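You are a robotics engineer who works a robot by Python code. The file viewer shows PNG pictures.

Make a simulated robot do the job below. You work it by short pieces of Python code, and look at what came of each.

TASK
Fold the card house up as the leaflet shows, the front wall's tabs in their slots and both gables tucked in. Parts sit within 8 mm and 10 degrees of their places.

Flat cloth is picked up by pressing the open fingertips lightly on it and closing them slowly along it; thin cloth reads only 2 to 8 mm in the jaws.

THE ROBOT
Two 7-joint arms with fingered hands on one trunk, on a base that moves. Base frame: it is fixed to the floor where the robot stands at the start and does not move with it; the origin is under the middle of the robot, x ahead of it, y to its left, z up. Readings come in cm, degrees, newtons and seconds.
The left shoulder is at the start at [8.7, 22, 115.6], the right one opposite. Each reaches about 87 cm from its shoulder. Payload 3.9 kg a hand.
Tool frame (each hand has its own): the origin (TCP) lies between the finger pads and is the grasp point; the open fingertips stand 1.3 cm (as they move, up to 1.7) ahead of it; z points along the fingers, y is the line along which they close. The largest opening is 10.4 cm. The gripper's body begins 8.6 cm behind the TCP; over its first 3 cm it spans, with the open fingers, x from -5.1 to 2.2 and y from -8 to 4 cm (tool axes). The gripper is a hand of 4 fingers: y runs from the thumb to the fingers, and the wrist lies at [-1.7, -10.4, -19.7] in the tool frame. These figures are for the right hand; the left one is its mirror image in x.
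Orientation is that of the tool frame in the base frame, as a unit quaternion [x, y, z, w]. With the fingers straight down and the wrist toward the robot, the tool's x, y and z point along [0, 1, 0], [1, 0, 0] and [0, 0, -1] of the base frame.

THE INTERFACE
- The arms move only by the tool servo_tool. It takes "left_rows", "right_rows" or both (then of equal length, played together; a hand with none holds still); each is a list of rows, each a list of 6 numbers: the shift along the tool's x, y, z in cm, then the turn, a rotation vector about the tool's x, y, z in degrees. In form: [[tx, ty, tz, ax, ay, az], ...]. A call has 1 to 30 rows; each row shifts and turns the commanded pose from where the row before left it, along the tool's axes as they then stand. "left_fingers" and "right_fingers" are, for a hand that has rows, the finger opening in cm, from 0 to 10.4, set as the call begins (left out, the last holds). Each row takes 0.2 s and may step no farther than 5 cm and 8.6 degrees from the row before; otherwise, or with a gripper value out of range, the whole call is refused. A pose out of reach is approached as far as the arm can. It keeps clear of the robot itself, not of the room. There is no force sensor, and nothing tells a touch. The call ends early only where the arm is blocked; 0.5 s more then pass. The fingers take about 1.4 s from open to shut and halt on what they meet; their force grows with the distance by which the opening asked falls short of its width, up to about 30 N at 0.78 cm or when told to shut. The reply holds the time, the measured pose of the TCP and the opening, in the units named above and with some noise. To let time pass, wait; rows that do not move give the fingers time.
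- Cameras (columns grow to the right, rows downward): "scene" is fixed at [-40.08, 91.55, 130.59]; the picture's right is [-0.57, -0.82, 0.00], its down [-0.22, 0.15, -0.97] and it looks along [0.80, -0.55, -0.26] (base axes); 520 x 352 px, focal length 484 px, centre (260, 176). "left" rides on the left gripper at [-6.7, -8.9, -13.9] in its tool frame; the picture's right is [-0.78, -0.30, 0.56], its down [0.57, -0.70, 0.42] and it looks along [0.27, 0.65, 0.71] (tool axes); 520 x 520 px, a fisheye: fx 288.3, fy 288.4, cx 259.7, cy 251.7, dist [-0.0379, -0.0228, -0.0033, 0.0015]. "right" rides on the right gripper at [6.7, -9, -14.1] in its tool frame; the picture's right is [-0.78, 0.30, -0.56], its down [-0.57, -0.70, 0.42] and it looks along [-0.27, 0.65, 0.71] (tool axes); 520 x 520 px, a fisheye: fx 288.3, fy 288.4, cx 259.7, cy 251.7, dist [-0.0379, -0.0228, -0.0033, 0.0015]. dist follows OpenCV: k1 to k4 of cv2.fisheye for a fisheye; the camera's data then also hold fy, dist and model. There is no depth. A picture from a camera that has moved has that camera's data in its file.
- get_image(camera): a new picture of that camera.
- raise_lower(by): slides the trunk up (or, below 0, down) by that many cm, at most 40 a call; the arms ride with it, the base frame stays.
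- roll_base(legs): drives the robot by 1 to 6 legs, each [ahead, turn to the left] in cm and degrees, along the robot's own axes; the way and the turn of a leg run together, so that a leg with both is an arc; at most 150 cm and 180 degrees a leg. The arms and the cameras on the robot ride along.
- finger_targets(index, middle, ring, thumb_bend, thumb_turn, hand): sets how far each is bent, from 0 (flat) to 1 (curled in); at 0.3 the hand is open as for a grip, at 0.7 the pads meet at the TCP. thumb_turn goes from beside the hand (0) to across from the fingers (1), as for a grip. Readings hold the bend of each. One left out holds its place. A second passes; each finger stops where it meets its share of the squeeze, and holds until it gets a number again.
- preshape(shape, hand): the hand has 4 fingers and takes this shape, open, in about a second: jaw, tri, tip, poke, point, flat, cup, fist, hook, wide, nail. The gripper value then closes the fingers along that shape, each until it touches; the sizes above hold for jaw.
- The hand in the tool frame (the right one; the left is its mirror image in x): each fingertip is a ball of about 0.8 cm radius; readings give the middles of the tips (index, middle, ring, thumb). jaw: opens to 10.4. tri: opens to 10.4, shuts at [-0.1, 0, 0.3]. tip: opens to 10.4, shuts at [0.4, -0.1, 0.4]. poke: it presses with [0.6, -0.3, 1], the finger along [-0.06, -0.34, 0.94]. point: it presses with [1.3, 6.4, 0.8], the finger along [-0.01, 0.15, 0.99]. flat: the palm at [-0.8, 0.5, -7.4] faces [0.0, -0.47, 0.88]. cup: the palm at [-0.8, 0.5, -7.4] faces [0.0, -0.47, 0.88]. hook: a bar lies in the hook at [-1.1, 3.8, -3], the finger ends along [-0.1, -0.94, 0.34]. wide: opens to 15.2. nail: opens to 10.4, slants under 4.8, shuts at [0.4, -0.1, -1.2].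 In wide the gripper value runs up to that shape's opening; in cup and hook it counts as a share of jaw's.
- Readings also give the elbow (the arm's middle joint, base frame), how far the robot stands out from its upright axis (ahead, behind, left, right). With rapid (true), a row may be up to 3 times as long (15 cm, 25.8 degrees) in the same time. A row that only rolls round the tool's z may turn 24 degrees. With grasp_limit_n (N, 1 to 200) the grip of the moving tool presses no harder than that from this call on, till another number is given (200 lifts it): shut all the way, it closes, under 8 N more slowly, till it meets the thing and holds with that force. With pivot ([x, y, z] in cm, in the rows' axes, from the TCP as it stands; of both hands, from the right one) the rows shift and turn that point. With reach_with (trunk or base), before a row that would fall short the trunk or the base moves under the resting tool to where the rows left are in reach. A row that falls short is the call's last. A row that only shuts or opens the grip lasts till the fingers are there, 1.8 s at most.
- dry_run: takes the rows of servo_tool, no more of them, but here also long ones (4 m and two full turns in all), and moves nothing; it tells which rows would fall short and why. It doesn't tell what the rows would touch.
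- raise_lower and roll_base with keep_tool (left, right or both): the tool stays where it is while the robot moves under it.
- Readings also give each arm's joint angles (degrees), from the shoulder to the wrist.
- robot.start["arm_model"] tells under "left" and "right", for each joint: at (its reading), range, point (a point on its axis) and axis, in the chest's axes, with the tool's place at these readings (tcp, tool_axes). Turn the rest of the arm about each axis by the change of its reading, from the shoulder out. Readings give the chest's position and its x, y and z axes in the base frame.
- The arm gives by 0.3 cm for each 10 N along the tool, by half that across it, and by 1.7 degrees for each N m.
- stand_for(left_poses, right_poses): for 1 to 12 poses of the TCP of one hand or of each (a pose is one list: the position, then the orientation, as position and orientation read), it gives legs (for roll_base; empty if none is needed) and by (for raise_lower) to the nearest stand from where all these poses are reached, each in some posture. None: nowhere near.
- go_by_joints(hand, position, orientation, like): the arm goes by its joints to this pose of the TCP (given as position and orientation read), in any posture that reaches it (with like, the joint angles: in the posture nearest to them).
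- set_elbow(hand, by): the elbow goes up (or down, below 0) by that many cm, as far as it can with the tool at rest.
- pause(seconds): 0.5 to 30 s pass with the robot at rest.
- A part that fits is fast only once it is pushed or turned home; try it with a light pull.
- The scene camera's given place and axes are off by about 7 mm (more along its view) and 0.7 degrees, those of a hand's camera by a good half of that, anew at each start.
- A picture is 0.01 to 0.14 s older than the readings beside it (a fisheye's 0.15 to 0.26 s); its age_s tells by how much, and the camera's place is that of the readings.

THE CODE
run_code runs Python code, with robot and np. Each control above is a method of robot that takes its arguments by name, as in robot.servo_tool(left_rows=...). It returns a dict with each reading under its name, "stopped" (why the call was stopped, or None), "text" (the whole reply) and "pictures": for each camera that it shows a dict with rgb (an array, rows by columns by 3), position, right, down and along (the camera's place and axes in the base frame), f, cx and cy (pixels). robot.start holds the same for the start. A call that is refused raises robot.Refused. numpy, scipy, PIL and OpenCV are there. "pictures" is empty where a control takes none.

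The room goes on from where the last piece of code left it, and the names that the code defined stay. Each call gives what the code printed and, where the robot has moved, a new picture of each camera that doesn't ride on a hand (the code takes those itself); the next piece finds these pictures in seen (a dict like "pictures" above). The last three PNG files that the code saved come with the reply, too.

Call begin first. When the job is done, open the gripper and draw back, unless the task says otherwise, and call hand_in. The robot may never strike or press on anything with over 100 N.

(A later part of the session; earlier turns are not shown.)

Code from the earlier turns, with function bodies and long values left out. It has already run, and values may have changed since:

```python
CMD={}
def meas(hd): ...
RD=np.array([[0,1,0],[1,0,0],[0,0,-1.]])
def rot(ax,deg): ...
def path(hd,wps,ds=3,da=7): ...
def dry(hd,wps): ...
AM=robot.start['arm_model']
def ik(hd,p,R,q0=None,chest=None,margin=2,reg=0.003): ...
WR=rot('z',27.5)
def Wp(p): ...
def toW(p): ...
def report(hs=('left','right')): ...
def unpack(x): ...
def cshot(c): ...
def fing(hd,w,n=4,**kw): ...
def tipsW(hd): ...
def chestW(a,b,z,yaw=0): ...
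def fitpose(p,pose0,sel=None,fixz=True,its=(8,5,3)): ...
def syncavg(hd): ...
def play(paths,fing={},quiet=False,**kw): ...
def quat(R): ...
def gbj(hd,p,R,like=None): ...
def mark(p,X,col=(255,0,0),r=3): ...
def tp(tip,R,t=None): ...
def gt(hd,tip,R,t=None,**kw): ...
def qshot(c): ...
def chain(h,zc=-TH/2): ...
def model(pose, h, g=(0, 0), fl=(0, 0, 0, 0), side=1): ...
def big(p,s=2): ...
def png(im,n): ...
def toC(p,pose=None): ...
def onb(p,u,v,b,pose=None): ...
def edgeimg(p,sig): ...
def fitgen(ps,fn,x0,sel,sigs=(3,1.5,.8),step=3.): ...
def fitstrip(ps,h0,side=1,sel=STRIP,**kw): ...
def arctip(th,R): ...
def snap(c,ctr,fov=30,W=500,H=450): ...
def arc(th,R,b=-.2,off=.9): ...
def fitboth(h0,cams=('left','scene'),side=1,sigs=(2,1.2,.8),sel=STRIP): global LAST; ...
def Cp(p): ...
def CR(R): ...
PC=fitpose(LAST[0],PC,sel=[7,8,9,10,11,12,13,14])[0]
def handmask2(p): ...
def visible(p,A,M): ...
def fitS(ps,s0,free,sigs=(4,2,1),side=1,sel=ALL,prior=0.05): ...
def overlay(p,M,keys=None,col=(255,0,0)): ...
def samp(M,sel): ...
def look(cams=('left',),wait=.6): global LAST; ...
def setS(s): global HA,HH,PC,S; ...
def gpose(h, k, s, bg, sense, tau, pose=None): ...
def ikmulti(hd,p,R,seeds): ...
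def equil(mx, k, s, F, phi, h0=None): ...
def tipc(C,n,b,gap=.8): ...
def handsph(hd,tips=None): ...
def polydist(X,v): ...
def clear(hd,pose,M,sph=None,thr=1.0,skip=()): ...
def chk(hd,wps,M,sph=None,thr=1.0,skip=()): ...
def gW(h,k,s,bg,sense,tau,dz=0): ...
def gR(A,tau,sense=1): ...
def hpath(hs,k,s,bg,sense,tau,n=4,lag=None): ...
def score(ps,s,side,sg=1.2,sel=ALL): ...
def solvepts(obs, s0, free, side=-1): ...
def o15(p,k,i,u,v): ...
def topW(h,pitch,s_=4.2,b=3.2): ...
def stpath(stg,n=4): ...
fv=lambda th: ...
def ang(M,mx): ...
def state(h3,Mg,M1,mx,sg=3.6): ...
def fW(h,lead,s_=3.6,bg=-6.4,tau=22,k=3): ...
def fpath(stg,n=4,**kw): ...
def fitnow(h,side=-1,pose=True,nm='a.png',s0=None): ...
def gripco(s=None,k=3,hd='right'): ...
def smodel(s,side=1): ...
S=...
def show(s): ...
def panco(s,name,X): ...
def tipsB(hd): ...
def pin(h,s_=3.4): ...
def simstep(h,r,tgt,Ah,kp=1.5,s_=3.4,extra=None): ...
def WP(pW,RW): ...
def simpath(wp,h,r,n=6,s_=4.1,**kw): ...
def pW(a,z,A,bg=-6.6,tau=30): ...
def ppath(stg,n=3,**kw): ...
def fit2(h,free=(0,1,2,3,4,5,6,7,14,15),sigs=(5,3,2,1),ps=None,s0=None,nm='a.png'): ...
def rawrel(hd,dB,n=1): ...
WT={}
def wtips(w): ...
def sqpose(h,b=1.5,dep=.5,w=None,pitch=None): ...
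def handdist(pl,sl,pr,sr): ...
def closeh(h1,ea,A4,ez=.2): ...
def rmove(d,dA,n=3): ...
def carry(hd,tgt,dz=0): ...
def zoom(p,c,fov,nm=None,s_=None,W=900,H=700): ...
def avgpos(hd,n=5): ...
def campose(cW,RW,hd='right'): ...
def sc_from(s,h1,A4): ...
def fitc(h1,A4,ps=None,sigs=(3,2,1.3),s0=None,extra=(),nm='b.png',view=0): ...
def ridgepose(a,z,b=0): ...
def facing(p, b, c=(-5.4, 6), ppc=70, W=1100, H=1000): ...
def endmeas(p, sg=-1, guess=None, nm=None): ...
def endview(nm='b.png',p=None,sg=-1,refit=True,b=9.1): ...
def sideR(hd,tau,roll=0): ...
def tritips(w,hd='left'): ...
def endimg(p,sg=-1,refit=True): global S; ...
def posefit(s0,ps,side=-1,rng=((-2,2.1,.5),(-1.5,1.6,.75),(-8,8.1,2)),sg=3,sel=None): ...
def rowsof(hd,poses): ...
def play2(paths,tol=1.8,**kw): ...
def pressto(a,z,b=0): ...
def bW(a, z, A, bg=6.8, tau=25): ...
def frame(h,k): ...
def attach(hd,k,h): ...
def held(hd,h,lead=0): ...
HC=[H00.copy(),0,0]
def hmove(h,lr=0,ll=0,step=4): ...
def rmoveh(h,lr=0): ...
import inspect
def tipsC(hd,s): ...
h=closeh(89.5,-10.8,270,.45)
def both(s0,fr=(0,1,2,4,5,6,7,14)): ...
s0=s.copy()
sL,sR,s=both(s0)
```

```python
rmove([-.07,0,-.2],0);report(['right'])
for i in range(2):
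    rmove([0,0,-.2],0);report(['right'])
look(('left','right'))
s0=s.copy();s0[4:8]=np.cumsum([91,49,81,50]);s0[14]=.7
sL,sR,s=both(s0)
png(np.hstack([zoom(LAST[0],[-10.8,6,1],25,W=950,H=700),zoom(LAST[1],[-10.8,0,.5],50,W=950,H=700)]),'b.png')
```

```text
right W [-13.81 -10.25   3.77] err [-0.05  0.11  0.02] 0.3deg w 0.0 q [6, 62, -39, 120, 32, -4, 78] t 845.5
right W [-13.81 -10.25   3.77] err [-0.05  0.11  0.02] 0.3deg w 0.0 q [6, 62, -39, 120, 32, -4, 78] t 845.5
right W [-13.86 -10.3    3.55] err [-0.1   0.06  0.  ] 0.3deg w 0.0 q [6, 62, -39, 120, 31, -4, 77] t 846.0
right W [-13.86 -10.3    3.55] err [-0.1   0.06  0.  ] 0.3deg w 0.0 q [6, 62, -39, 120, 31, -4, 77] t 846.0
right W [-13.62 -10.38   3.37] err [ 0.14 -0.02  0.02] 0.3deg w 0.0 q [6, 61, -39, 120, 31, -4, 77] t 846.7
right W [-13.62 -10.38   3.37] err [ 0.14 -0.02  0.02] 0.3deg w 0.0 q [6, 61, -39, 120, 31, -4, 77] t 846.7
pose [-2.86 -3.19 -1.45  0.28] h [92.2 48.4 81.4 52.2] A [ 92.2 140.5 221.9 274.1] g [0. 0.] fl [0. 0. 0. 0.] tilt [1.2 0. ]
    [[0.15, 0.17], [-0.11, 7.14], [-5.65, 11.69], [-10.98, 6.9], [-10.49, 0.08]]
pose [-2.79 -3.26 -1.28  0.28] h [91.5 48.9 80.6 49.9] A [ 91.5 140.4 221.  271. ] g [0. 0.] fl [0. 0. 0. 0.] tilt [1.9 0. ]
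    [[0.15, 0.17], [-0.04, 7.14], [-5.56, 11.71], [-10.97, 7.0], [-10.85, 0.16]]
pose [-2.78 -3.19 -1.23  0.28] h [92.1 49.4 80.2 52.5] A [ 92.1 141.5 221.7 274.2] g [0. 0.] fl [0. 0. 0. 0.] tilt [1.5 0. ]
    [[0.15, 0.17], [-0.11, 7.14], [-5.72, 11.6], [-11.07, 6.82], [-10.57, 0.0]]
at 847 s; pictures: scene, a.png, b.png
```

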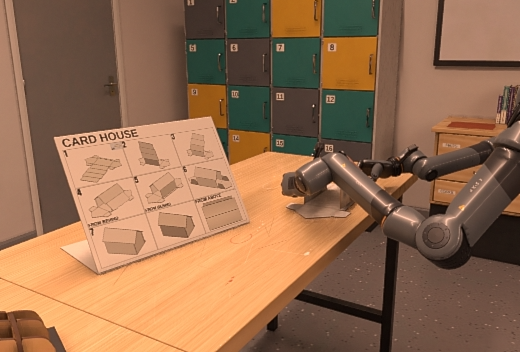

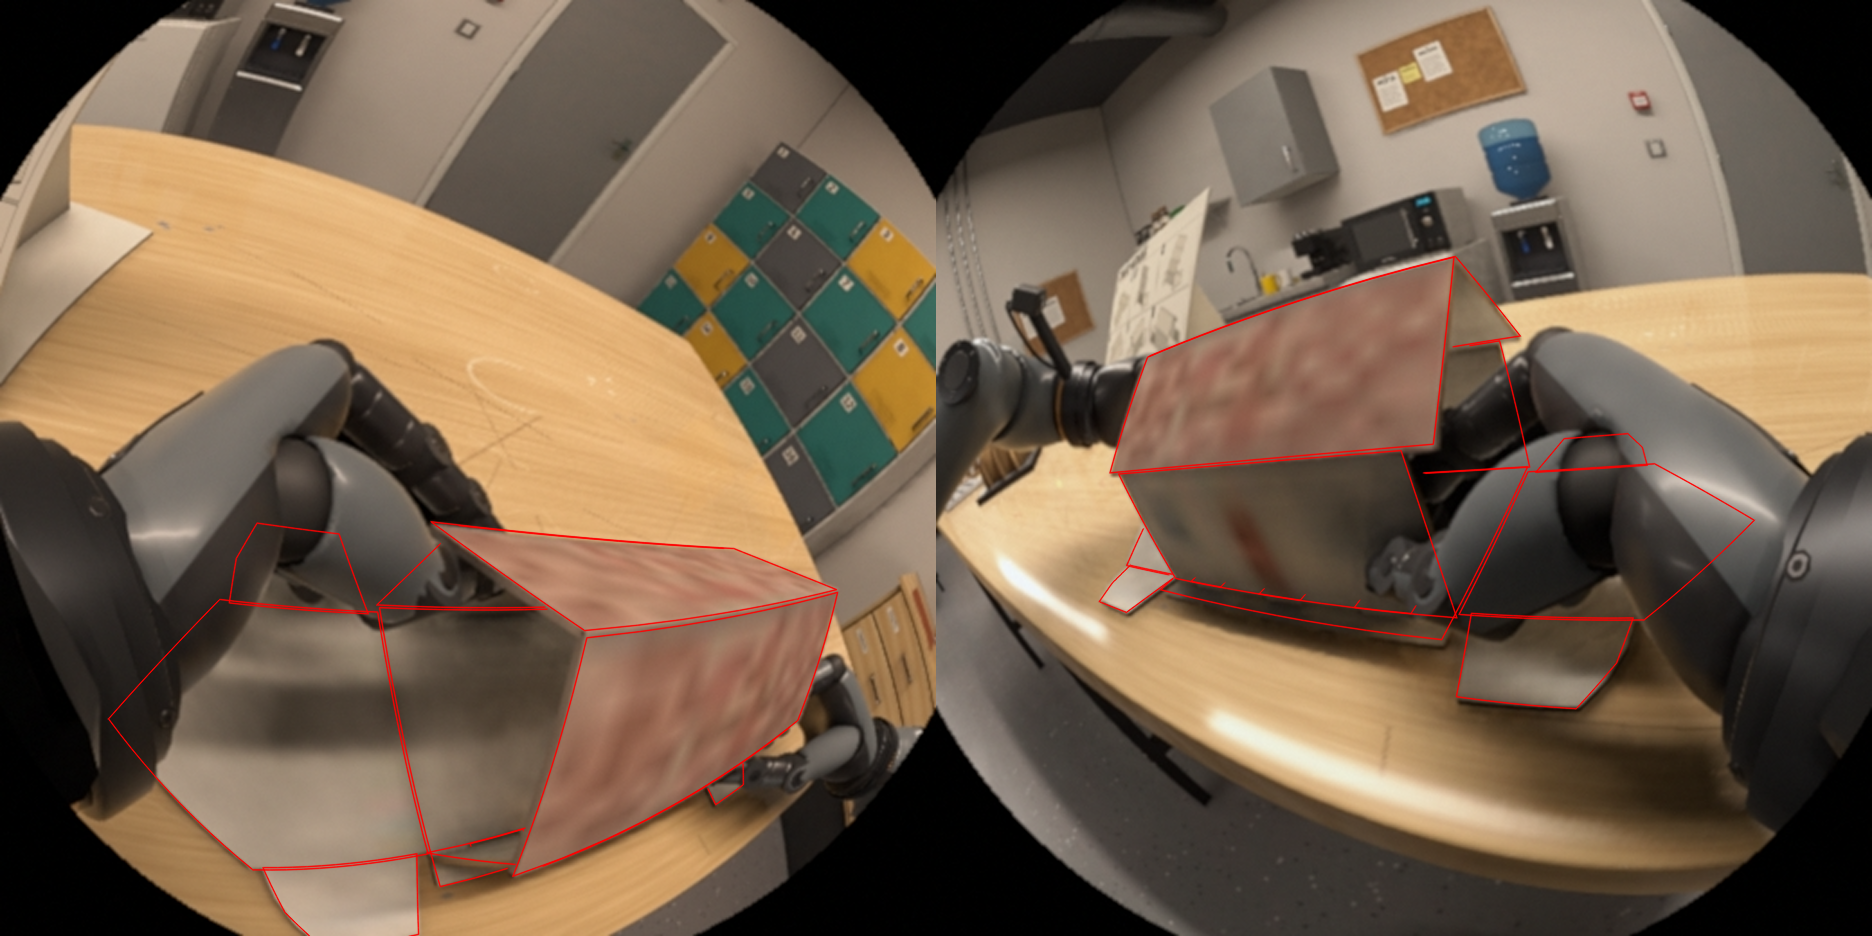

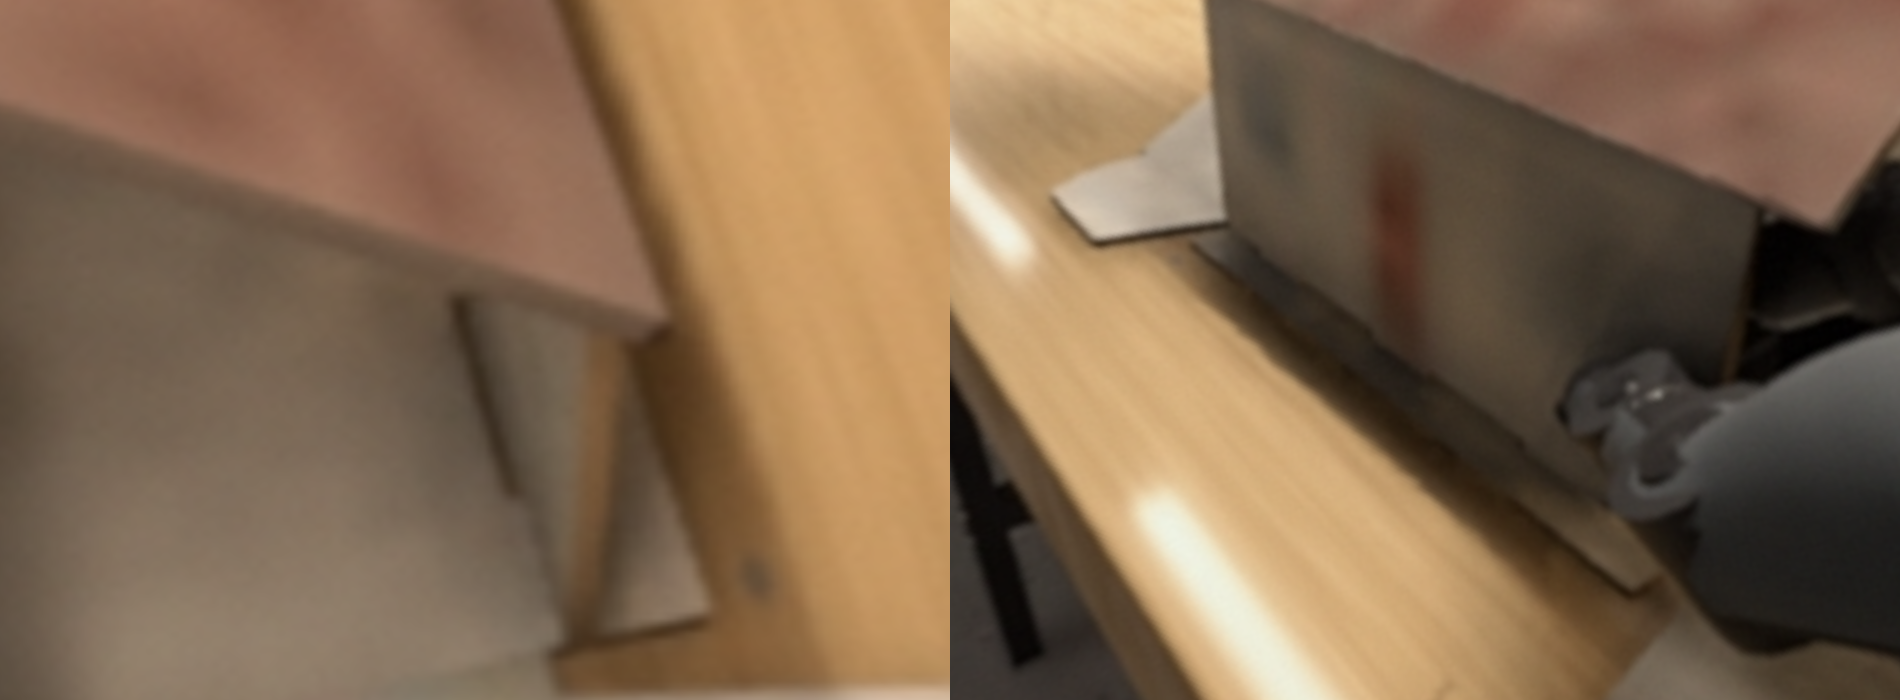

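```python
for i in range(4):
    rmove([0,0,-.2],0)
    e=toW(meas('right')[0])[2]-toW(CMD['right'][0])[2]
    if e>.3: break
report()
look(('left','right'))
s0=s.copy();s0[4:8]=np.cumsum([91,49,81,50]);s0[14]=.3
sL,sR,s=both(s0)
png(np.hstack([zoom(LAST[0],[-10.8,6,1],25,W=950,H=700),zoom(LAST[1],[-10.8,0,.5],50,W=950,H=700)]),'b.png')
```

```text
right W [-13.68 -10.24   3.28] err [0.08 0.12 0.13] 0.3deg w 0.0 q [6, 61, -39, 120, 31, -3, 77] t 847.9
right W [-13.68 -10.23   3.23] err [0.08 0.13 0.28] 0.3deg w 0.0 q [6, 61, -39, 120, 31, -3, 77] t 848.2
right W [-13.74 -10.26   3.16] err [0.02 0.1  0.41] 0.3deg w 0.0 q [6, 61, -39, 119, 31, -3, 77] t 848.7
left W [-2.46  3.69  5.38] err [-0.16  0.07  0.14] 0.4deg w 0.0 q [24, 28, -20, 99, 63, -49, 54] t 848.7
right W [-13.74 -10.26   3.16] err [0.02 0.1  0.41] 0.3deg w 0.0 q [6, 61, -39, 119, 31, -3, 77] t 848.7
pose [-2.81 -3.2  -1.35  0.28] h [93.3 48.  81.4 52.4] A [ 93.3 141.3 222.7 275.1] g [0. 0.] fl [0. 0. 0. 0.] tilt [1.8 0. ]
    [[0.15, 0.17], [-0.25, 7.13], [-5.84, 11.61], [-11.11, 6.75], [-10.5, -0.07]]
pose [-2.75 -3.22 -1.    0.28] h [89.5 51.3 80.1 48.9] A [ 89.5 140.8 220.9 269.8] g [0. 0.] fl [0. 0. 0. 0.] tilt [1.4 0. ]
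    [[0.15, 0.17], [0.21, 7.14], [-5.35, 11.67], [-10.77, 6.97], [-10.8, 0.13]]
pose [-2.79 -3.29 -1.15  0.28] h [92.  50.3 80.4 51.2] A [ 92.  142.3 222.8 274. ] g [0. 0.] fl [0. 0. 0. 0.] tilt [1.5 0. ]
    [[0.15, 0.17], [-0.1, 7.14], [-5.77, 11.52], [-11.03, 6.65], [-10.56, -0.18]]
at 849 s; pictures: scene, a.png, b.png
```

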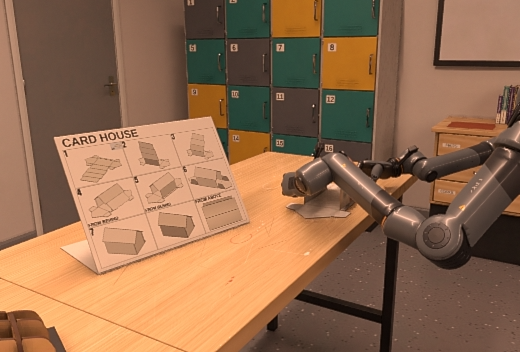

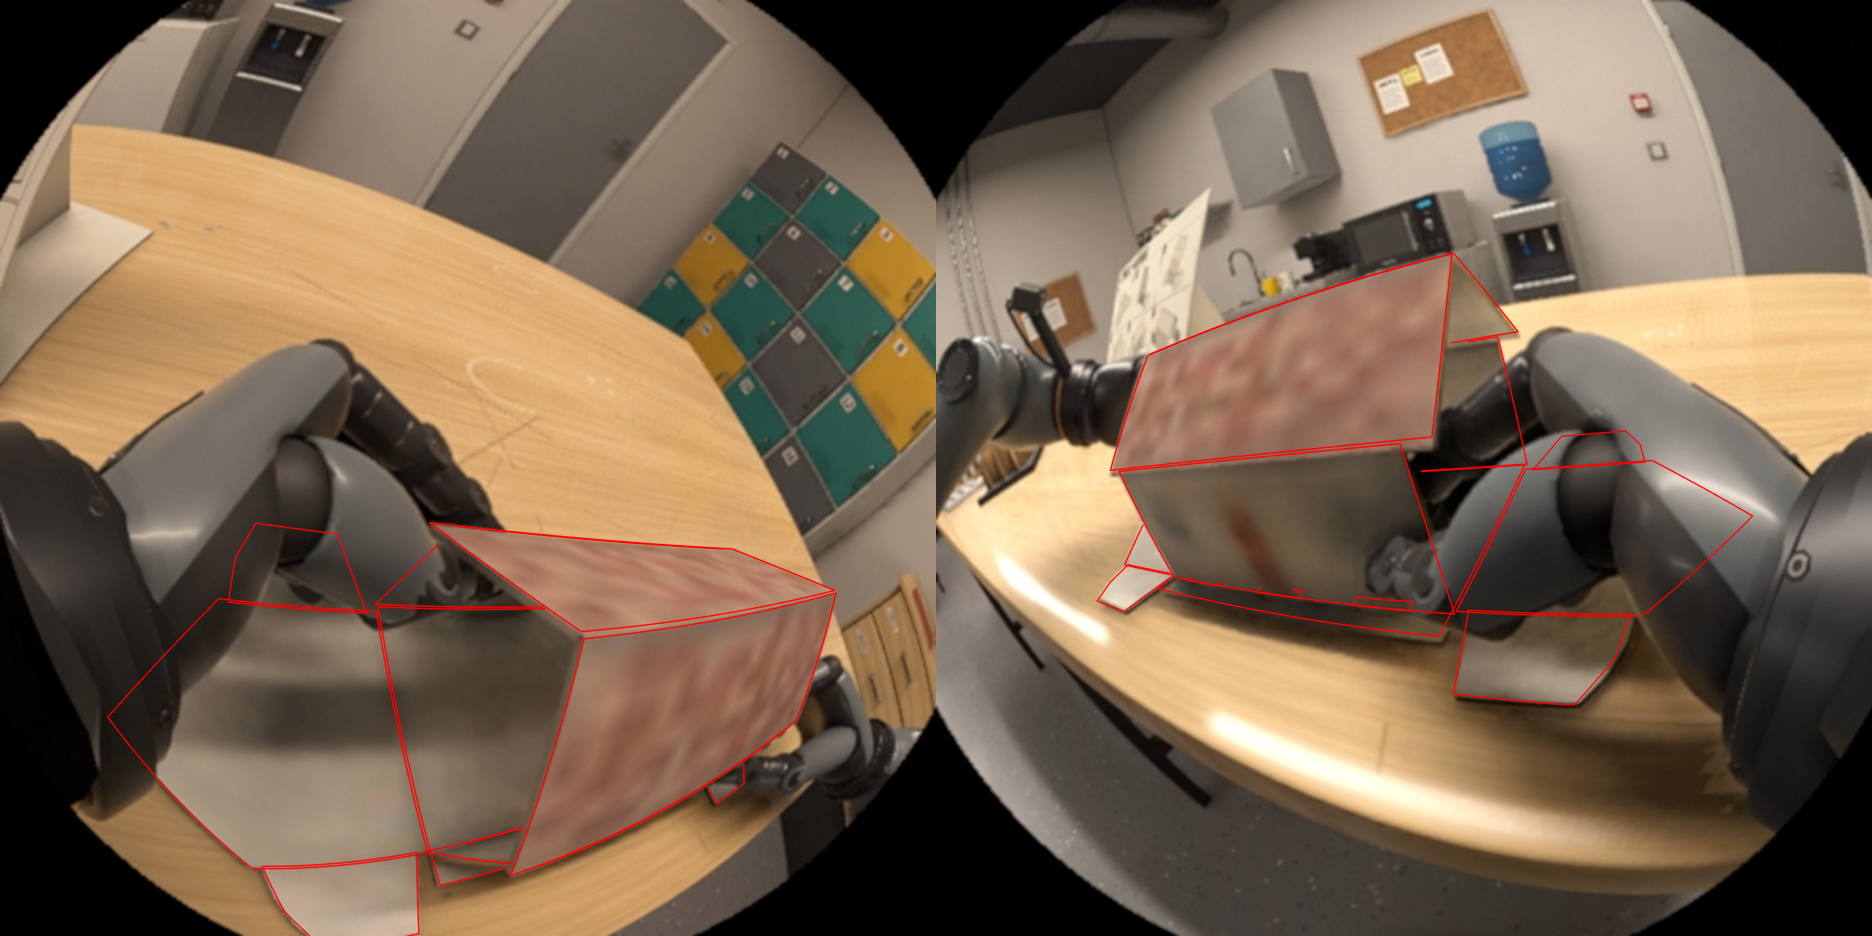

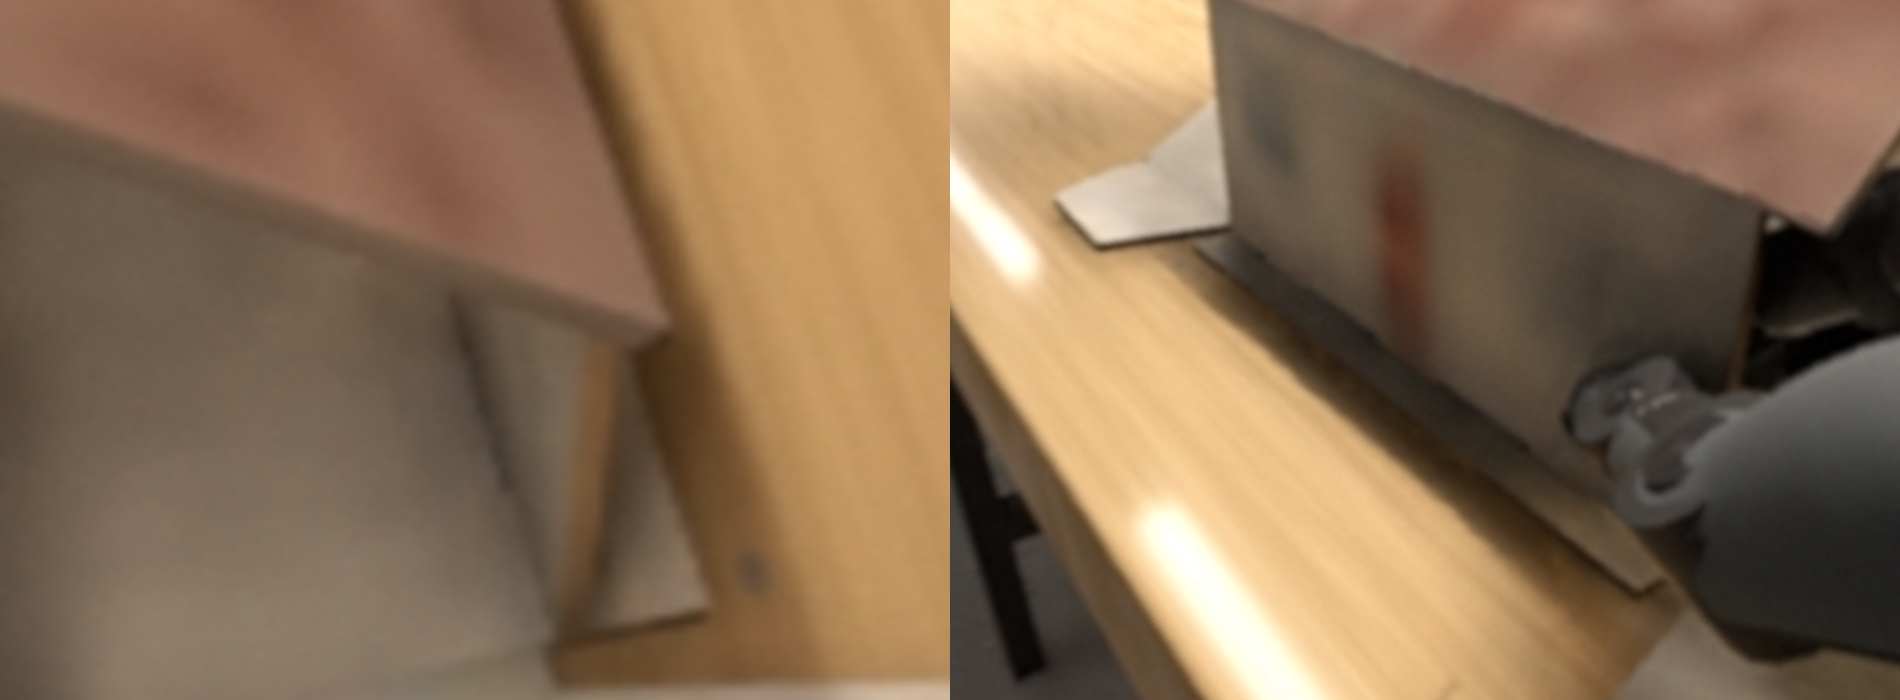

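```python
rmove([0,0,.3],0)
fing('right',4,6)
play2({'left':path('left',[held('left',HC[0],-8)],ds=.8,da=3)});HC[2]=-8
report()
look(('left','right'))
s0=s.copy();s0[4:8]=np.cumsum([92,48,82,48]);s0[14]=1.3
sL,sR,s=both(s0)
png(np.hstack([zoom(LAST[0],[-10.8,6,1],25,W=950,H=700),zoom(LAST[1],[-10.8,0,.5],50,W=950,H=700)]),'b.png')
```

```text
right W [-13.75 -10.25   3.19] err [0.01 0.11 0.14] 0.4deg w 0.0 q [6, 61, -39, 119, 31, -3, 77] t 849.7
left W [-2.41  3.7   5.35] err [-0.09  0.08  0.1 ] 0.2deg w 0.0 q [21, 28, -20, 101, 62, -44, 48] t 853.5
right W [-13.79 -10.31   3.06] err [-0.03  0.05  0.01] 0.4deg w 4.12 q [6, 61, -39, 119, 31, -3, 77] t 853.5
pose [-2.7  -3.13 -1.38  0.28] h [93.3 48.6 80.5 51.5] A [ 93.3 142.  222.5 274. ] g [0. 0.] fl [0. 0. 0. 0.] tilt [2.2 0. ]
    [[0.15, 0.17], [-0.26, 7.13], [-5.9, 11.55], [-11.19, 6.7], [-10.71, -0.12]]
pose [-2.81 -3.23 -1.22  0.28] h [90.5 51.2 79.2 51.2] A [ 90.5 141.7 220.9 272.1] g [0. 0.] fl [0. 0. 0. 0.] tilt [1.8 0. ]
    [[0.15, 0.17], [0.09, 7.14], [-5.53, 11.59], [-10.95, 6.89], [-10.71, 0.06]]
pose [-2.75 -3.19 -1.28  0.28] h [91.9 49.8 80.5 50.3] A [ 91.9 141.7 222.2 272.5] g [0. 0.] fl [0. 0. 0. 0.] tilt [1.5 0. ]
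    [[0.15, 0.17], [-0.08, 7.14], [-5.71, 11.58], [-11.02, 6.76], [-10.73, -0.07]]
at 854 s; pictures: scene, a.png, b.png
```

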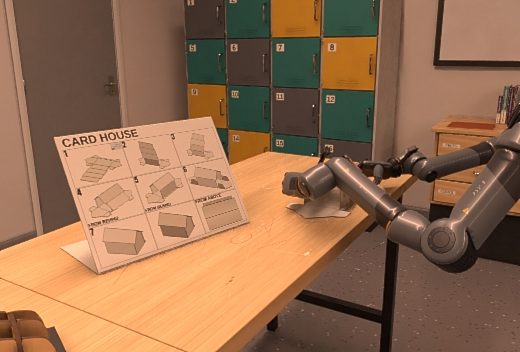

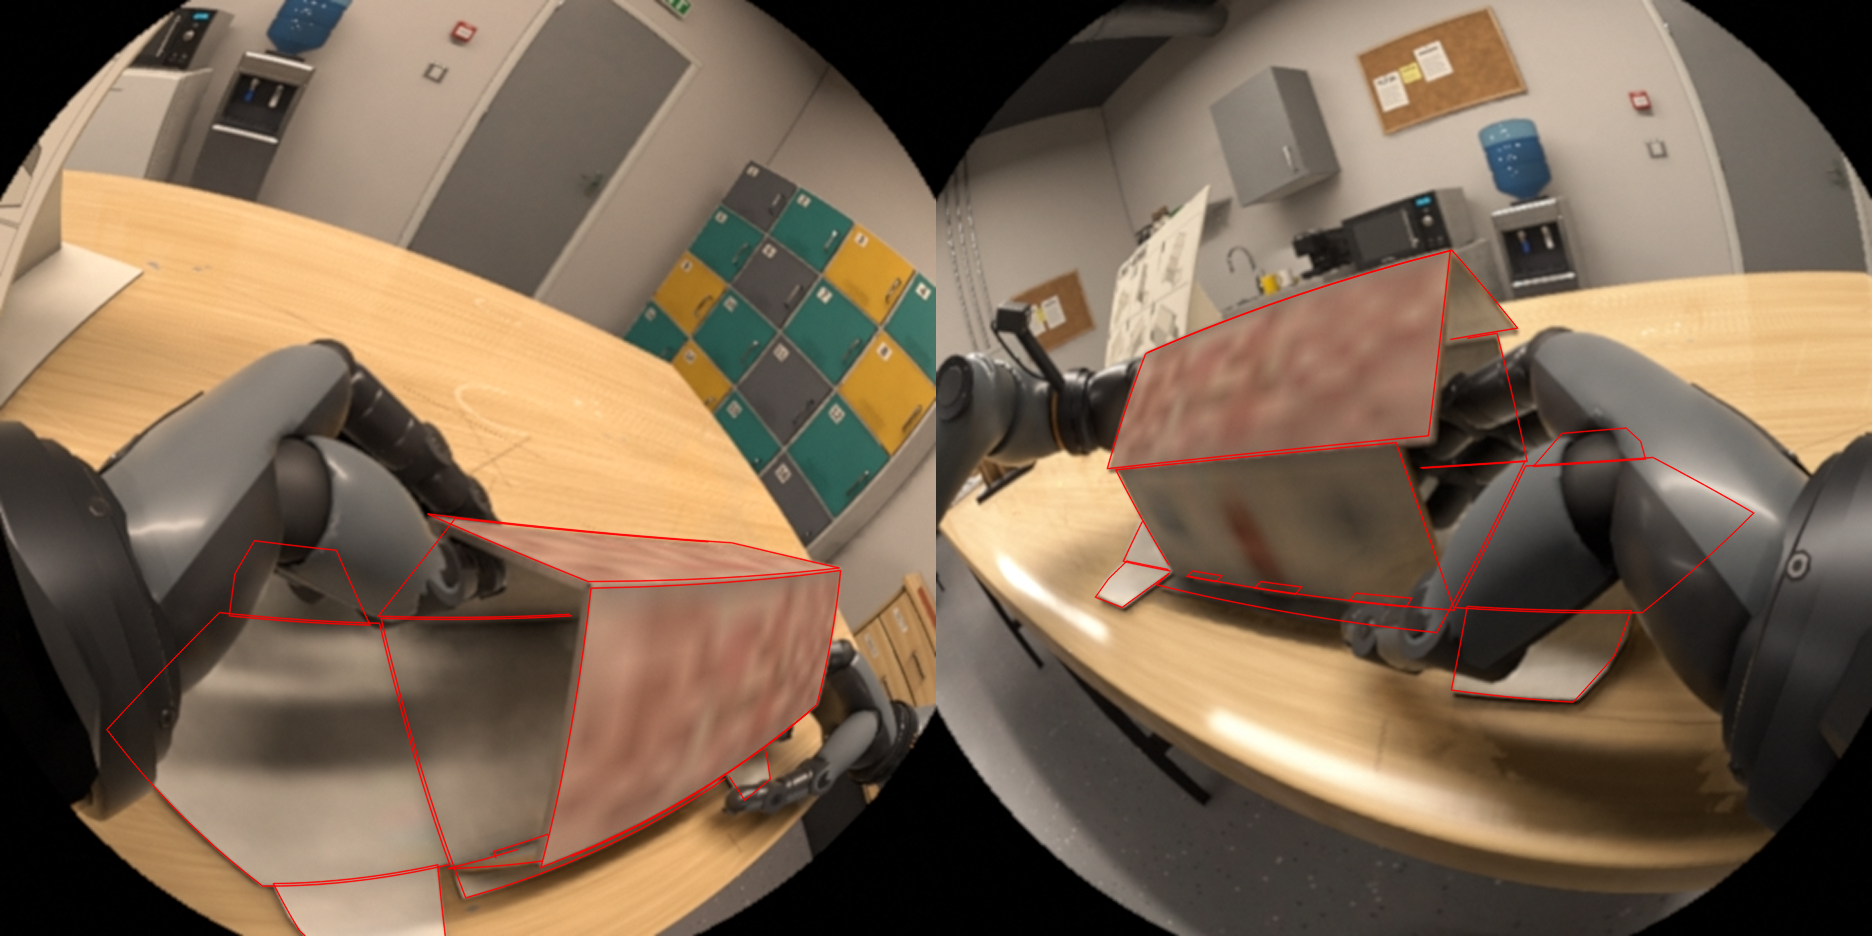

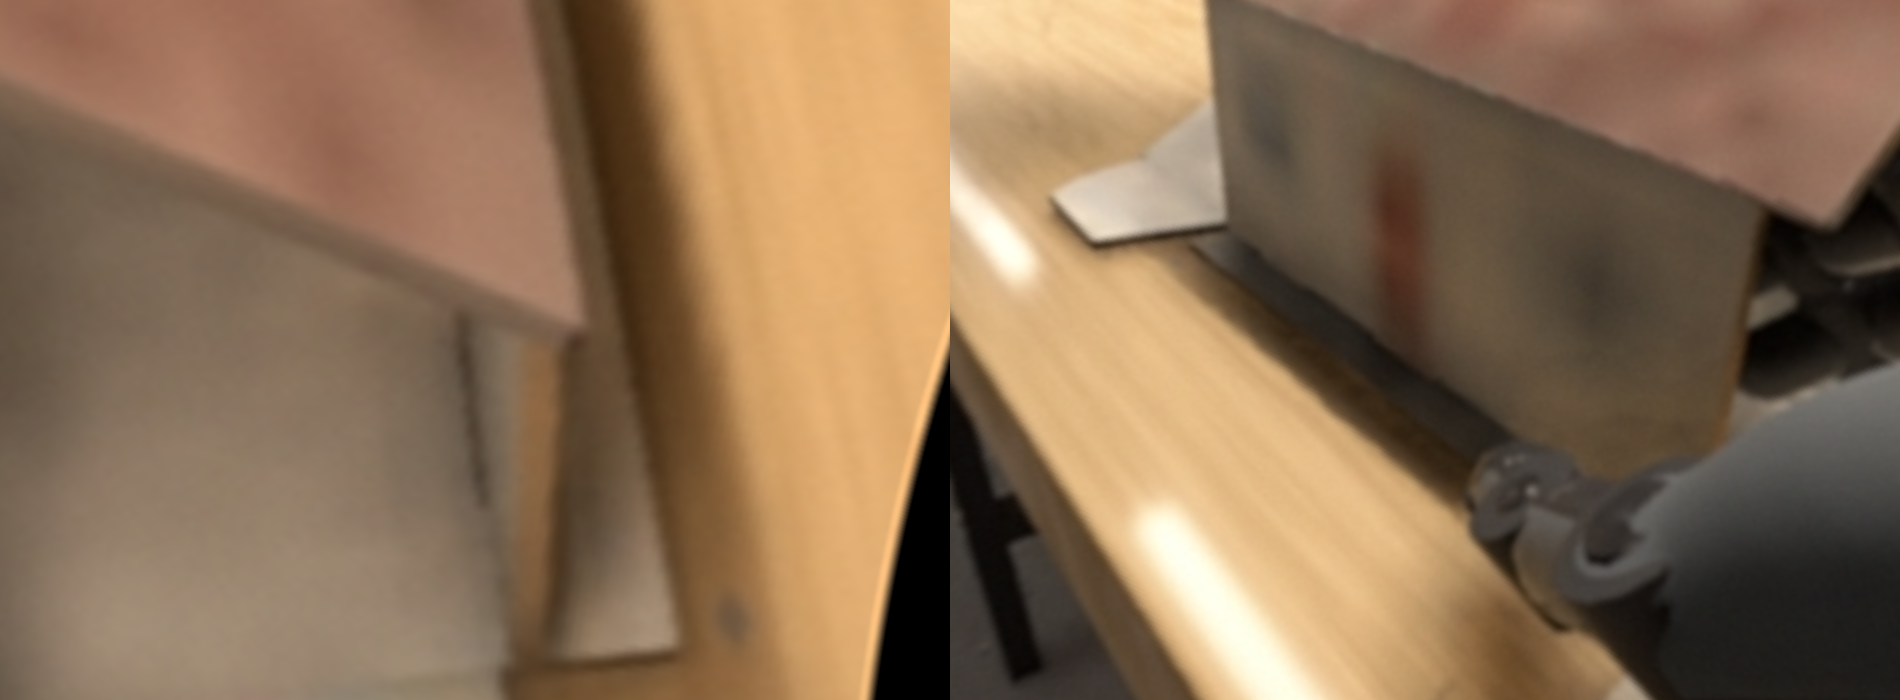

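```python
s[14:]=0;s[4:8]=np.cumsum([90.5,50,80.5,50]);s[:2]=[-2.75,-3.2];setS(s)
p,R=CMD['right']
play({'right':path('right',[(p-R[:,2]*7+[0,0,1.5],R)])})
V2=campose(Cp([-5.5,-27,13]),CR(rot('z',70)@rot('y',-28)@RD))
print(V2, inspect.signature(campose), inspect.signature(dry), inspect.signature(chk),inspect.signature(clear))
print(toW(CMD['right'][0]), WR.T@CMD['right'][1])
```

```text
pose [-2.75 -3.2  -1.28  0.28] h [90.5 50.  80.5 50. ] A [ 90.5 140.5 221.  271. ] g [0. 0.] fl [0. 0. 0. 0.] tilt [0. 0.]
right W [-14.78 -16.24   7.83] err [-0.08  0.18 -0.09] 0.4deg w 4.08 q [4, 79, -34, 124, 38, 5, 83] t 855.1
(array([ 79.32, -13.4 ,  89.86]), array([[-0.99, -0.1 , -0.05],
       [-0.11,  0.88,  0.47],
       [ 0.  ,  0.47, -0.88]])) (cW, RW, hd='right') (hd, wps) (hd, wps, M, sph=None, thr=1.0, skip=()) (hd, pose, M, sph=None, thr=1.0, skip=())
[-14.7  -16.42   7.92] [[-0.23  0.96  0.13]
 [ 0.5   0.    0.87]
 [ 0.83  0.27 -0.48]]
at 855 s; pictures: scene
```

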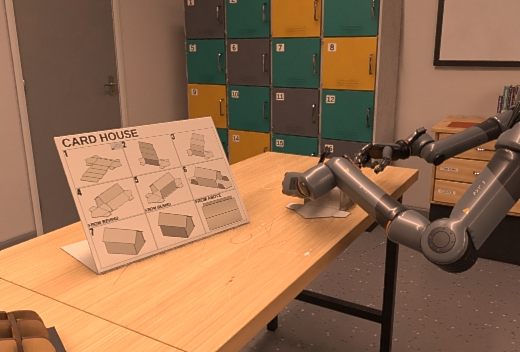

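```python
print(toW(V2[0]))
```

```text
[  2.66 -18.97   4.86]
at 855 s; pictures: none, as the robot has not moved
```

```python
M=smodel(S,-1)
mid=(Wp([-8,-22,11]),V2[1])
wps=[(CMD['right'][0]+WR@[0,-3,3],CMD['right'][1]),mid,V2]
r=chk('right',wps,M)
if not r or min(r.values())>0.3:
    play({'right':path('right',wps)})
    look(('right',));endview('b.png');png(big(LAST[0],1.8)['rgb'],'a.png')
```

```text
clear {} ikerr 0.0 [ 59.  54. -74.  51. -17.  56.  81.]
right W [  2.62 -18.84   4.71] err [-0.04  0.14 -0.15] 0.4deg w 4.08 q [60, 54, -76, 51, -15, 56, 81] t 859.1
pose [-2.88 -3.02 -1.21  0.28] h [90.5 50.  80.5 50. ] A [ 90.5 140.5 221.  271. ] g [0. 0.] fl [0. 0. 0. 0.] tilt [0. 0.]
at 860 s; pictures: scene, b.png, a.png
```

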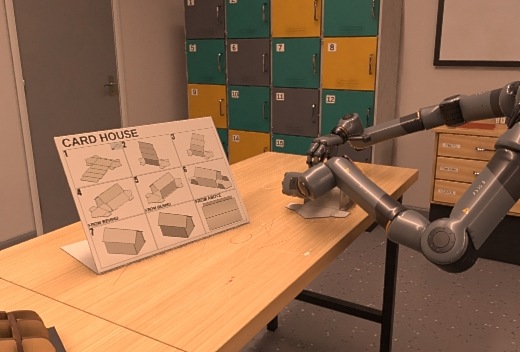

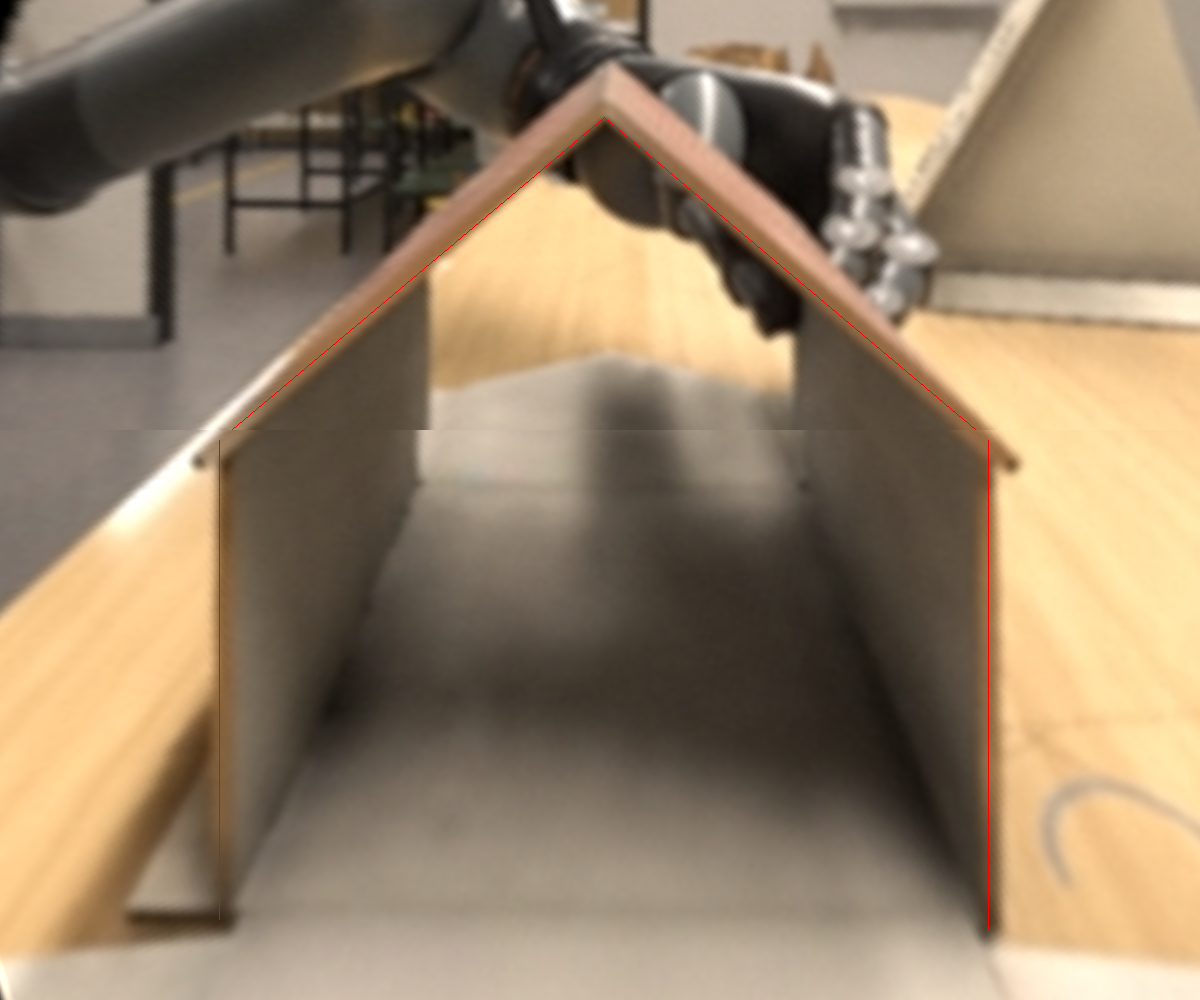

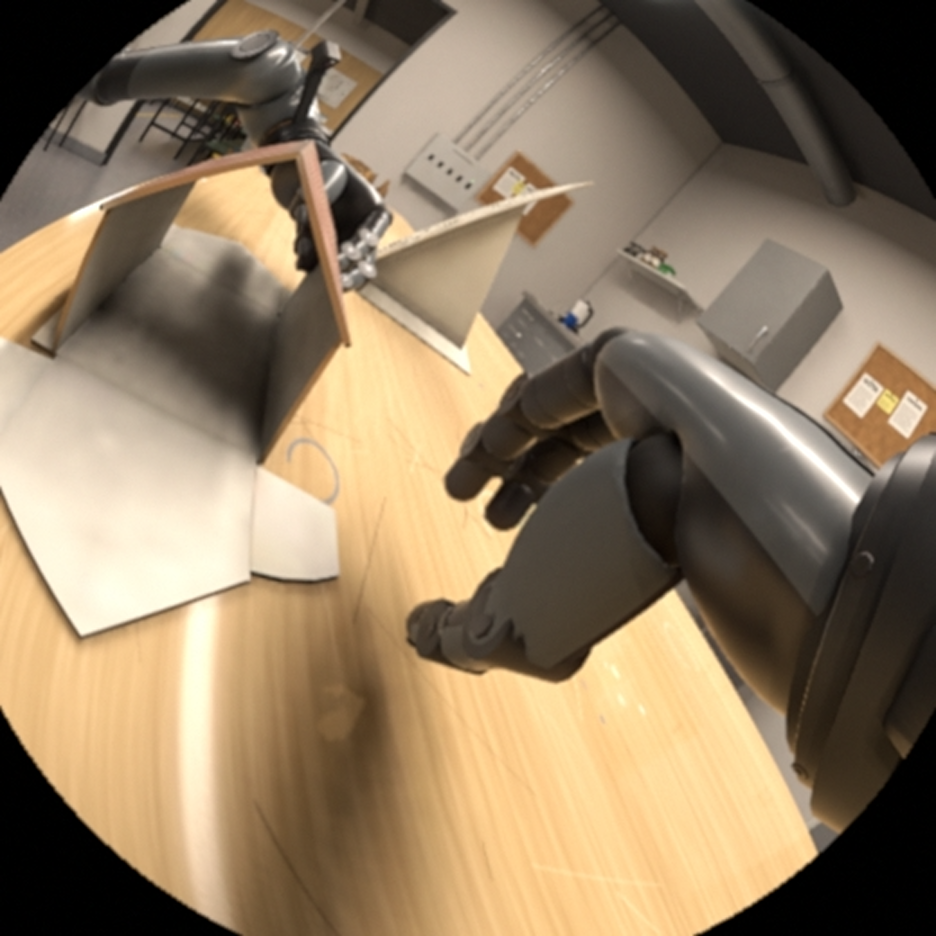

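```python
print({k:v.round(2).tolist() for k,v in WT.items()})
S[:3]=[-2.8,-3.12,-1.25];setS(S)
def toWpose(pC,RC):
    Rz=rot('z',PC[2]);return (Wp(Rz@np.array(pC,float)+[PC[0],PC[1],0]),WR@Rz@RC)
def hR(hd,pitch=0,out=0,yaw=0):
    # RD pitched (+: fingers point ahead), then leaned outward, then yawed
    sg=1 if hd=='left' else -1
    return rot('z',yaw)@rot('x',-sg*out)@rot('y',-pitch)@RD
def widetips(w,hd):
    T=wtips(w).copy()
    if hd=='right': T[:,0]*=-1
    return T
print(hR('left',30,10).round(2))
def eave(hd,b,dep,w=11.24,out=10,pitch=0):
    T=widetips(w,hd);R=hR(hd,pitch,out);c=(T[1]*np.array([0,1,1])+T[3]*np.array([0,1,1]))/2
    return toWpose(np.array([-5.345,b,7.14-dep])-R@c,R)
M=smodel(S,-1)
for pitch in (-8,0,8):
  for dep in (.6,1.2,1.8):
    P=eave('left',1,dep,pitch=pitch)
    print(pitch,dep,clear('left',P,M,handsph('left',widetips(11.24,'left')),thr=.6))
```

```text
{15.2: [[-1.55, 8.31, -1.39], [1.04, 8.43, -1.29], [3.68, 8.31, -1.73], [0.0, -8.46, -1.34]], 13: [[-1.38, 7.15, -0.51], [1.08, 7.2, -0.39], [3.58, 7.19, -0.87], [-0.04, -7.06, -0.4]], 11: [[-1.34, 6.08, 0.12], [1.11, 6.32, 0.17], [3.53, 6.26, -0.09], [0.07, -6.45, 0.02]], 9: [[-1.12, 5.02, 0.65], [1.09, 5.35, 0.41], [3.38, 5.37, -0.07], [-0.09, -5.24, 0.35]], 7.5: [[-1.07, 4.36, 0.47], [1.16, 4.53, 0.4], [3.28, 4.46, -0.01], [-0.03, -4.6, 0.25]], 6: [[-1.07, 3.8, 0.43], [1.08, 3.86, 0.29], [3.31, 3.83, 0.0], [0.02, -3.91, 0.29]]}
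pose [-2.8  -3.12 -1.25  0.28] h [90.5 50.  80.5 50. ] A [ 90.5 140.5 221.  271. ] g [0. 0.] fl [0. 0. 0. 0.] tilt [0. 0.]
[[ 0.    0.87  0.5 ]
 [ 0.98  0.09 -0.15]
 [-0.17  0.49 -0.85]]
-8 0.6 {'index-back': 0.2, 'indextip-back': -0.2, 'middle-back': 0.1, 'middletip-back': 0.0, 'ring-back': -0.1, 'ringtip-back': -0.0, 'index-roof1': 0.2, 'middle-roof1': 0.2, 'ring-roof1': -0.0, 'thumbtip-roof2': 0.0, 'thumbtip-front': 0.0}
-8 1.2 {'index-back': 0.1, 'indextip-back': -0.2, 'middle-back': 0.1, 'middletip-back': 0.0, 'ring-back': -0.2, 'ringtip-back': -0.0, 'index-roof1': 0.2, 'middle-roof1': 0.1, 'ring-roof1': -0.2, 'thumbtip-roof2': -0.0, 'thumbtip-front': -0.1}
-8 1.8 {'index-back': 0.1, 'indextip-back': -0.2, 'middle-back': 0.0, 'middletip-back': -0.0, 'ring-back': -0.2, 'ringtip-back': -0.0, 'index-roof1': 0.1, 'middle-roof1': 0.1, 'ring-roof1': -0.2, 'thumbtip-roof2': 0.3, 'thumbtip-front': -0.1}
0 0.6 {'indextip-back': -0.1, 'middle-back': 0.4, 'middletip-back': 0.1, 'ring-back': 0.1, 'ringtip-back': 0.0, 'indextip-roof1': 0.1, 'middle-roof1': 0.4, 'middletip-roof1': 0.5, 'ring-roof1': 0.1, 'ringtip-roof1': 0.6, 'thumbtip-roof2': 0.1, 'thumbtip-front': -0.0}
0 1.2 {'index-back': 0.3, 'indextip-back': -0.1, 'middle-back': 0.0, 'middletip-back': 0.1, 'ring-back': -0.2, 'ringtip-back': 0.0, 'index-roof1': 0.2, 'indextip-roof1': 0.5, 'middle-roof1': 0.0, 'ring-roof1': -0.2, 'thumbtip-roof2': 0.5, 'thumbtip-front': -0.0}
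0 1.8 {'index-back': -0.1, 'indextip-back': -0.1, 'middle-back': -0.1, 'middletip-back': 0.1, 'ring-back': -0.3, 'ringtip-back': 0.0, 'index-roof1': -0.0, 'middle-roof1': -0.1, 'ring-roof1': -0.4, 'thumbtip-front': -0.0}
8 0.6 {'indextip-back': -0.0, 'middletip-back': 0.0, 'ringtip-back': -0.1, 'indextip-roof1': -0.0, 'middletip-roof1': 0.1, 'ring-roof1': 0.5, 'ringtip-roof1': 0.0, 'thumbtip-front': -0.1}
8 1.2 {'indextip-back': -0.2, 'middle-back': 0.4, 'middletip-back': 0.0, 'ring-back': 0.2, 'ringtip-back': -0.1, 'indextip-roof1': -0.1, 'middle-roof1': 0.4, 'middletip-roof1': 0.3, 'ring-roof1': 0.0, 'ringtip-roof1': 0.3, 'thumbtip-front': -0.1}
8 1.8 {'index-back': 0.3, 'indextip-back': -0.2, 'middle-back': -0.1, 'middletip-back': 0.0, 'ring-back': -0.4, 'ringtip-back': -0.1, 'index-roof1': 0.2, 'indextip-roof1': 0.2, 'middle-roof1': -0.1, 'ring-roof1': -0.4, 'thumbtip-front': -0.1}
at 860 s; pictures: none, as the robot has not moved
```

```python
def flapball(which,th,r=2.85,off=.9):
    t=np.radians(th);sg=-1 if which=='f' else 1;a0=-10.58 if which=='f' else -.1
    return np.array([a0+sg*(r*np.cos(t)+off*np.sin(t)),.17+r*np.sin(t)-off*np.cos(t)])
def flappose(hd,which,az,b=11.9,w=7,pitch=30,out=12,yaw=0):
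    T=tritips(w,hd);sg=1 if hd=='left' else -1
    R=hR(hd,pitch if which=='f' else -pitch,out,yaw);c=T[3] if which=='f' else (T[0]+T[1])/2
    return toWpose(np.array([az[0],sg*b,az[1]])-R@c,R)
def lifted(P,dz): return (P[0]+[0,0,dz],P[1])
EL=eave('left',1.5,1.2,pitch=2);sL_=handsph('left',widetips(11.24,'left'));sR_=handsph('right',tritips(7,'right'))
q=[16,59,23,121,80,-90,-1]
for which,idx in (('f',13),('b',12)):
    sg=-1 if which=='f' else 1;a0=-10.58 if which=='f' else -.1;z0=.95 if which=='f' else 1.15
    for az,lift,th in [((a0+sg*5.5,z0),2,0),((a0+sg*2.9,z0),2,0),((a0+sg*2.9,z0),0,33)]+[(flapball(which,t),0,t) for t in (50,75,100)]:
        s_=S.copy();s_[3]+=lift;s_[idx]=th
        if which=='b': s_[13]=67
        P=flappose('right',which,az);q,e=ik('right',*P,q)
        print(which,np.round(az,1),th,clear('right',P,smodel(s_,-1),sR_,thr=.8),handdist(lifted(EL,lift),sL_,P,sR_),q.round(),round(e,2))
print(ik('left',*EL))
```

```text
f [-16.1   1. ] 0 {'thumbtip-table': 0.2} (np.float64(11.9), 'cam', 'palm') [-17.   7. -25. 132. -20. -49.  33.] 0.01
f [-13.5   1. ] 0 {'thumb-flapRf': 0.4, 'thumbtip-flapRf': 0.2, 'thumbtip-table': 0.2} (np.float64(11.4), 'cam', 'cam') [-12.   6. -23. 128. -18. -50.  33.] 0.0
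f [-13.5   1. ] 33 {'thumbtip-flapRf': -0.1, 'thumbtip-table': 0.2} (np.float64(10.1), 'cam', 'cam') [-12.   6. -23. 128. -18. -50.  33.] 0.0
f [-13.1   1.8] 50 {'thumbtip-flapRf': -0.1} (np.float64(9.3), 'cam', 'cam') [-10.   6. -23. 128. -17. -52.  32.] 0.0
f [-12.2   2.7] 75 {'thumbtip-flapRf': -0.1} (np.float64(8.1), 'cam', 'cam') [ -8.   6. -22. 128. -16. -54.  32.] 0.0
f [-11.    3.1] 100 {'thumbtip-flapRf': -0.1} (np.float64(7.0), 'cam', 'cam') [ -5.   6. -21. 126. -15. -55.  32.] 0.0
b [5.4 1.2] 0 {'indextip-table': 0.7, 'middletip-table': 0.2} (np.float64(9.9), 'palm', 'cam') [  52.   10.   -4.   66.   27. -104.   20.] 0.0
b [2.8 1.2] 0 {'index-flapRb': -0.3, 'indextip-flapRb': -0.2, 'middle-flapRb': -0.3, 'middletip-flapRb': 0.3, 'indextip-table': 0.7, 'middletip-table': 0.2} (np.float64(9.3), 'palm', 'cam') [  46.    9.   -3.   75.   26. -108.   21.] 0.0
b [2.8 1.2] 33 {'index-flapRb': 0.1, 'indextip-flapRb': -0.4, 'middle-flapRb': 0.2, 'middletip-flapRb': 0.0, 'indextip-table': 0.7, 'middletip-table': 0.2} (np.float64(10.1), 'palm', 'cam') [  46.    9.   -3.   75.   26. -108.   21.] 0.0
b [2.4 1.8] 50 {'index-flapRb': 0.4, 'indextip-flapRb': -0.3, 'middle-flapRb': 0.6, 'middletip-flapRb': 0.2} (np.float64(10.2), 'palm', 'cam') [  46.    9.   -3.   77.   26. -109.   22.] 0.0
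b [1.5 2.7] 75 {'indextip-flapRb': -0.2, 'middletip-flapRb': 0.1} (np.float64(10.1), 'indextip', 'index') [  45.    9.   -3.   80.   25. -112.   22.] 0.0
b [0.3 3.1] 100 {'indextip-flapRb': -0.1, 'middletip-flapRb': -0.0} (np.float64(9.2), 'cam', 'cam') [  43.   11.   -5.   85.   29. -113.   25.] 0.0
(array([ 40.38,  26.04, -45.9 , 109.73,  19.05, -86.21,  65.92]), 0.0024429045002695446)
at 860 s; pictures: none, as the robot has not moved
```

```python
print(np.round(AM['right']['range']).tolist(), np.round(AM['left']['range']).tolist())
p,R=CMD['left']
play({'left':path('left',[(p+[0,0,.12],R)])},quiet=True)
fing('left',3.5,6)
p,R=CMD['left']
M=smodel(S,-1)
wps=[(p-R[:,2]*5+[0,0,-.8],R),(p-R[:,2]*7+[0,0,1],R)]
print(chk('left',wps,M))
```

```text
[[-66.0, 170.0], [-23.0, 147.0], [-147.0, 147.0], [2.0, 144.0], [-164.0, 164.0], [-115.0, 115.0], [-172.0, 172.0]] [[-66.0, 170.0], [-23.0, 147.0], [-147.0, 147.0], [2.0, 144.0], [-164.0, 164.0], [-115.0, 115.0], [-172.0, 172.0]]
clear {} ikerr 0.0 [ 21.  34. -13. 104.  71. -49.  46.]
{}
at 863 s; pictures: scene
```

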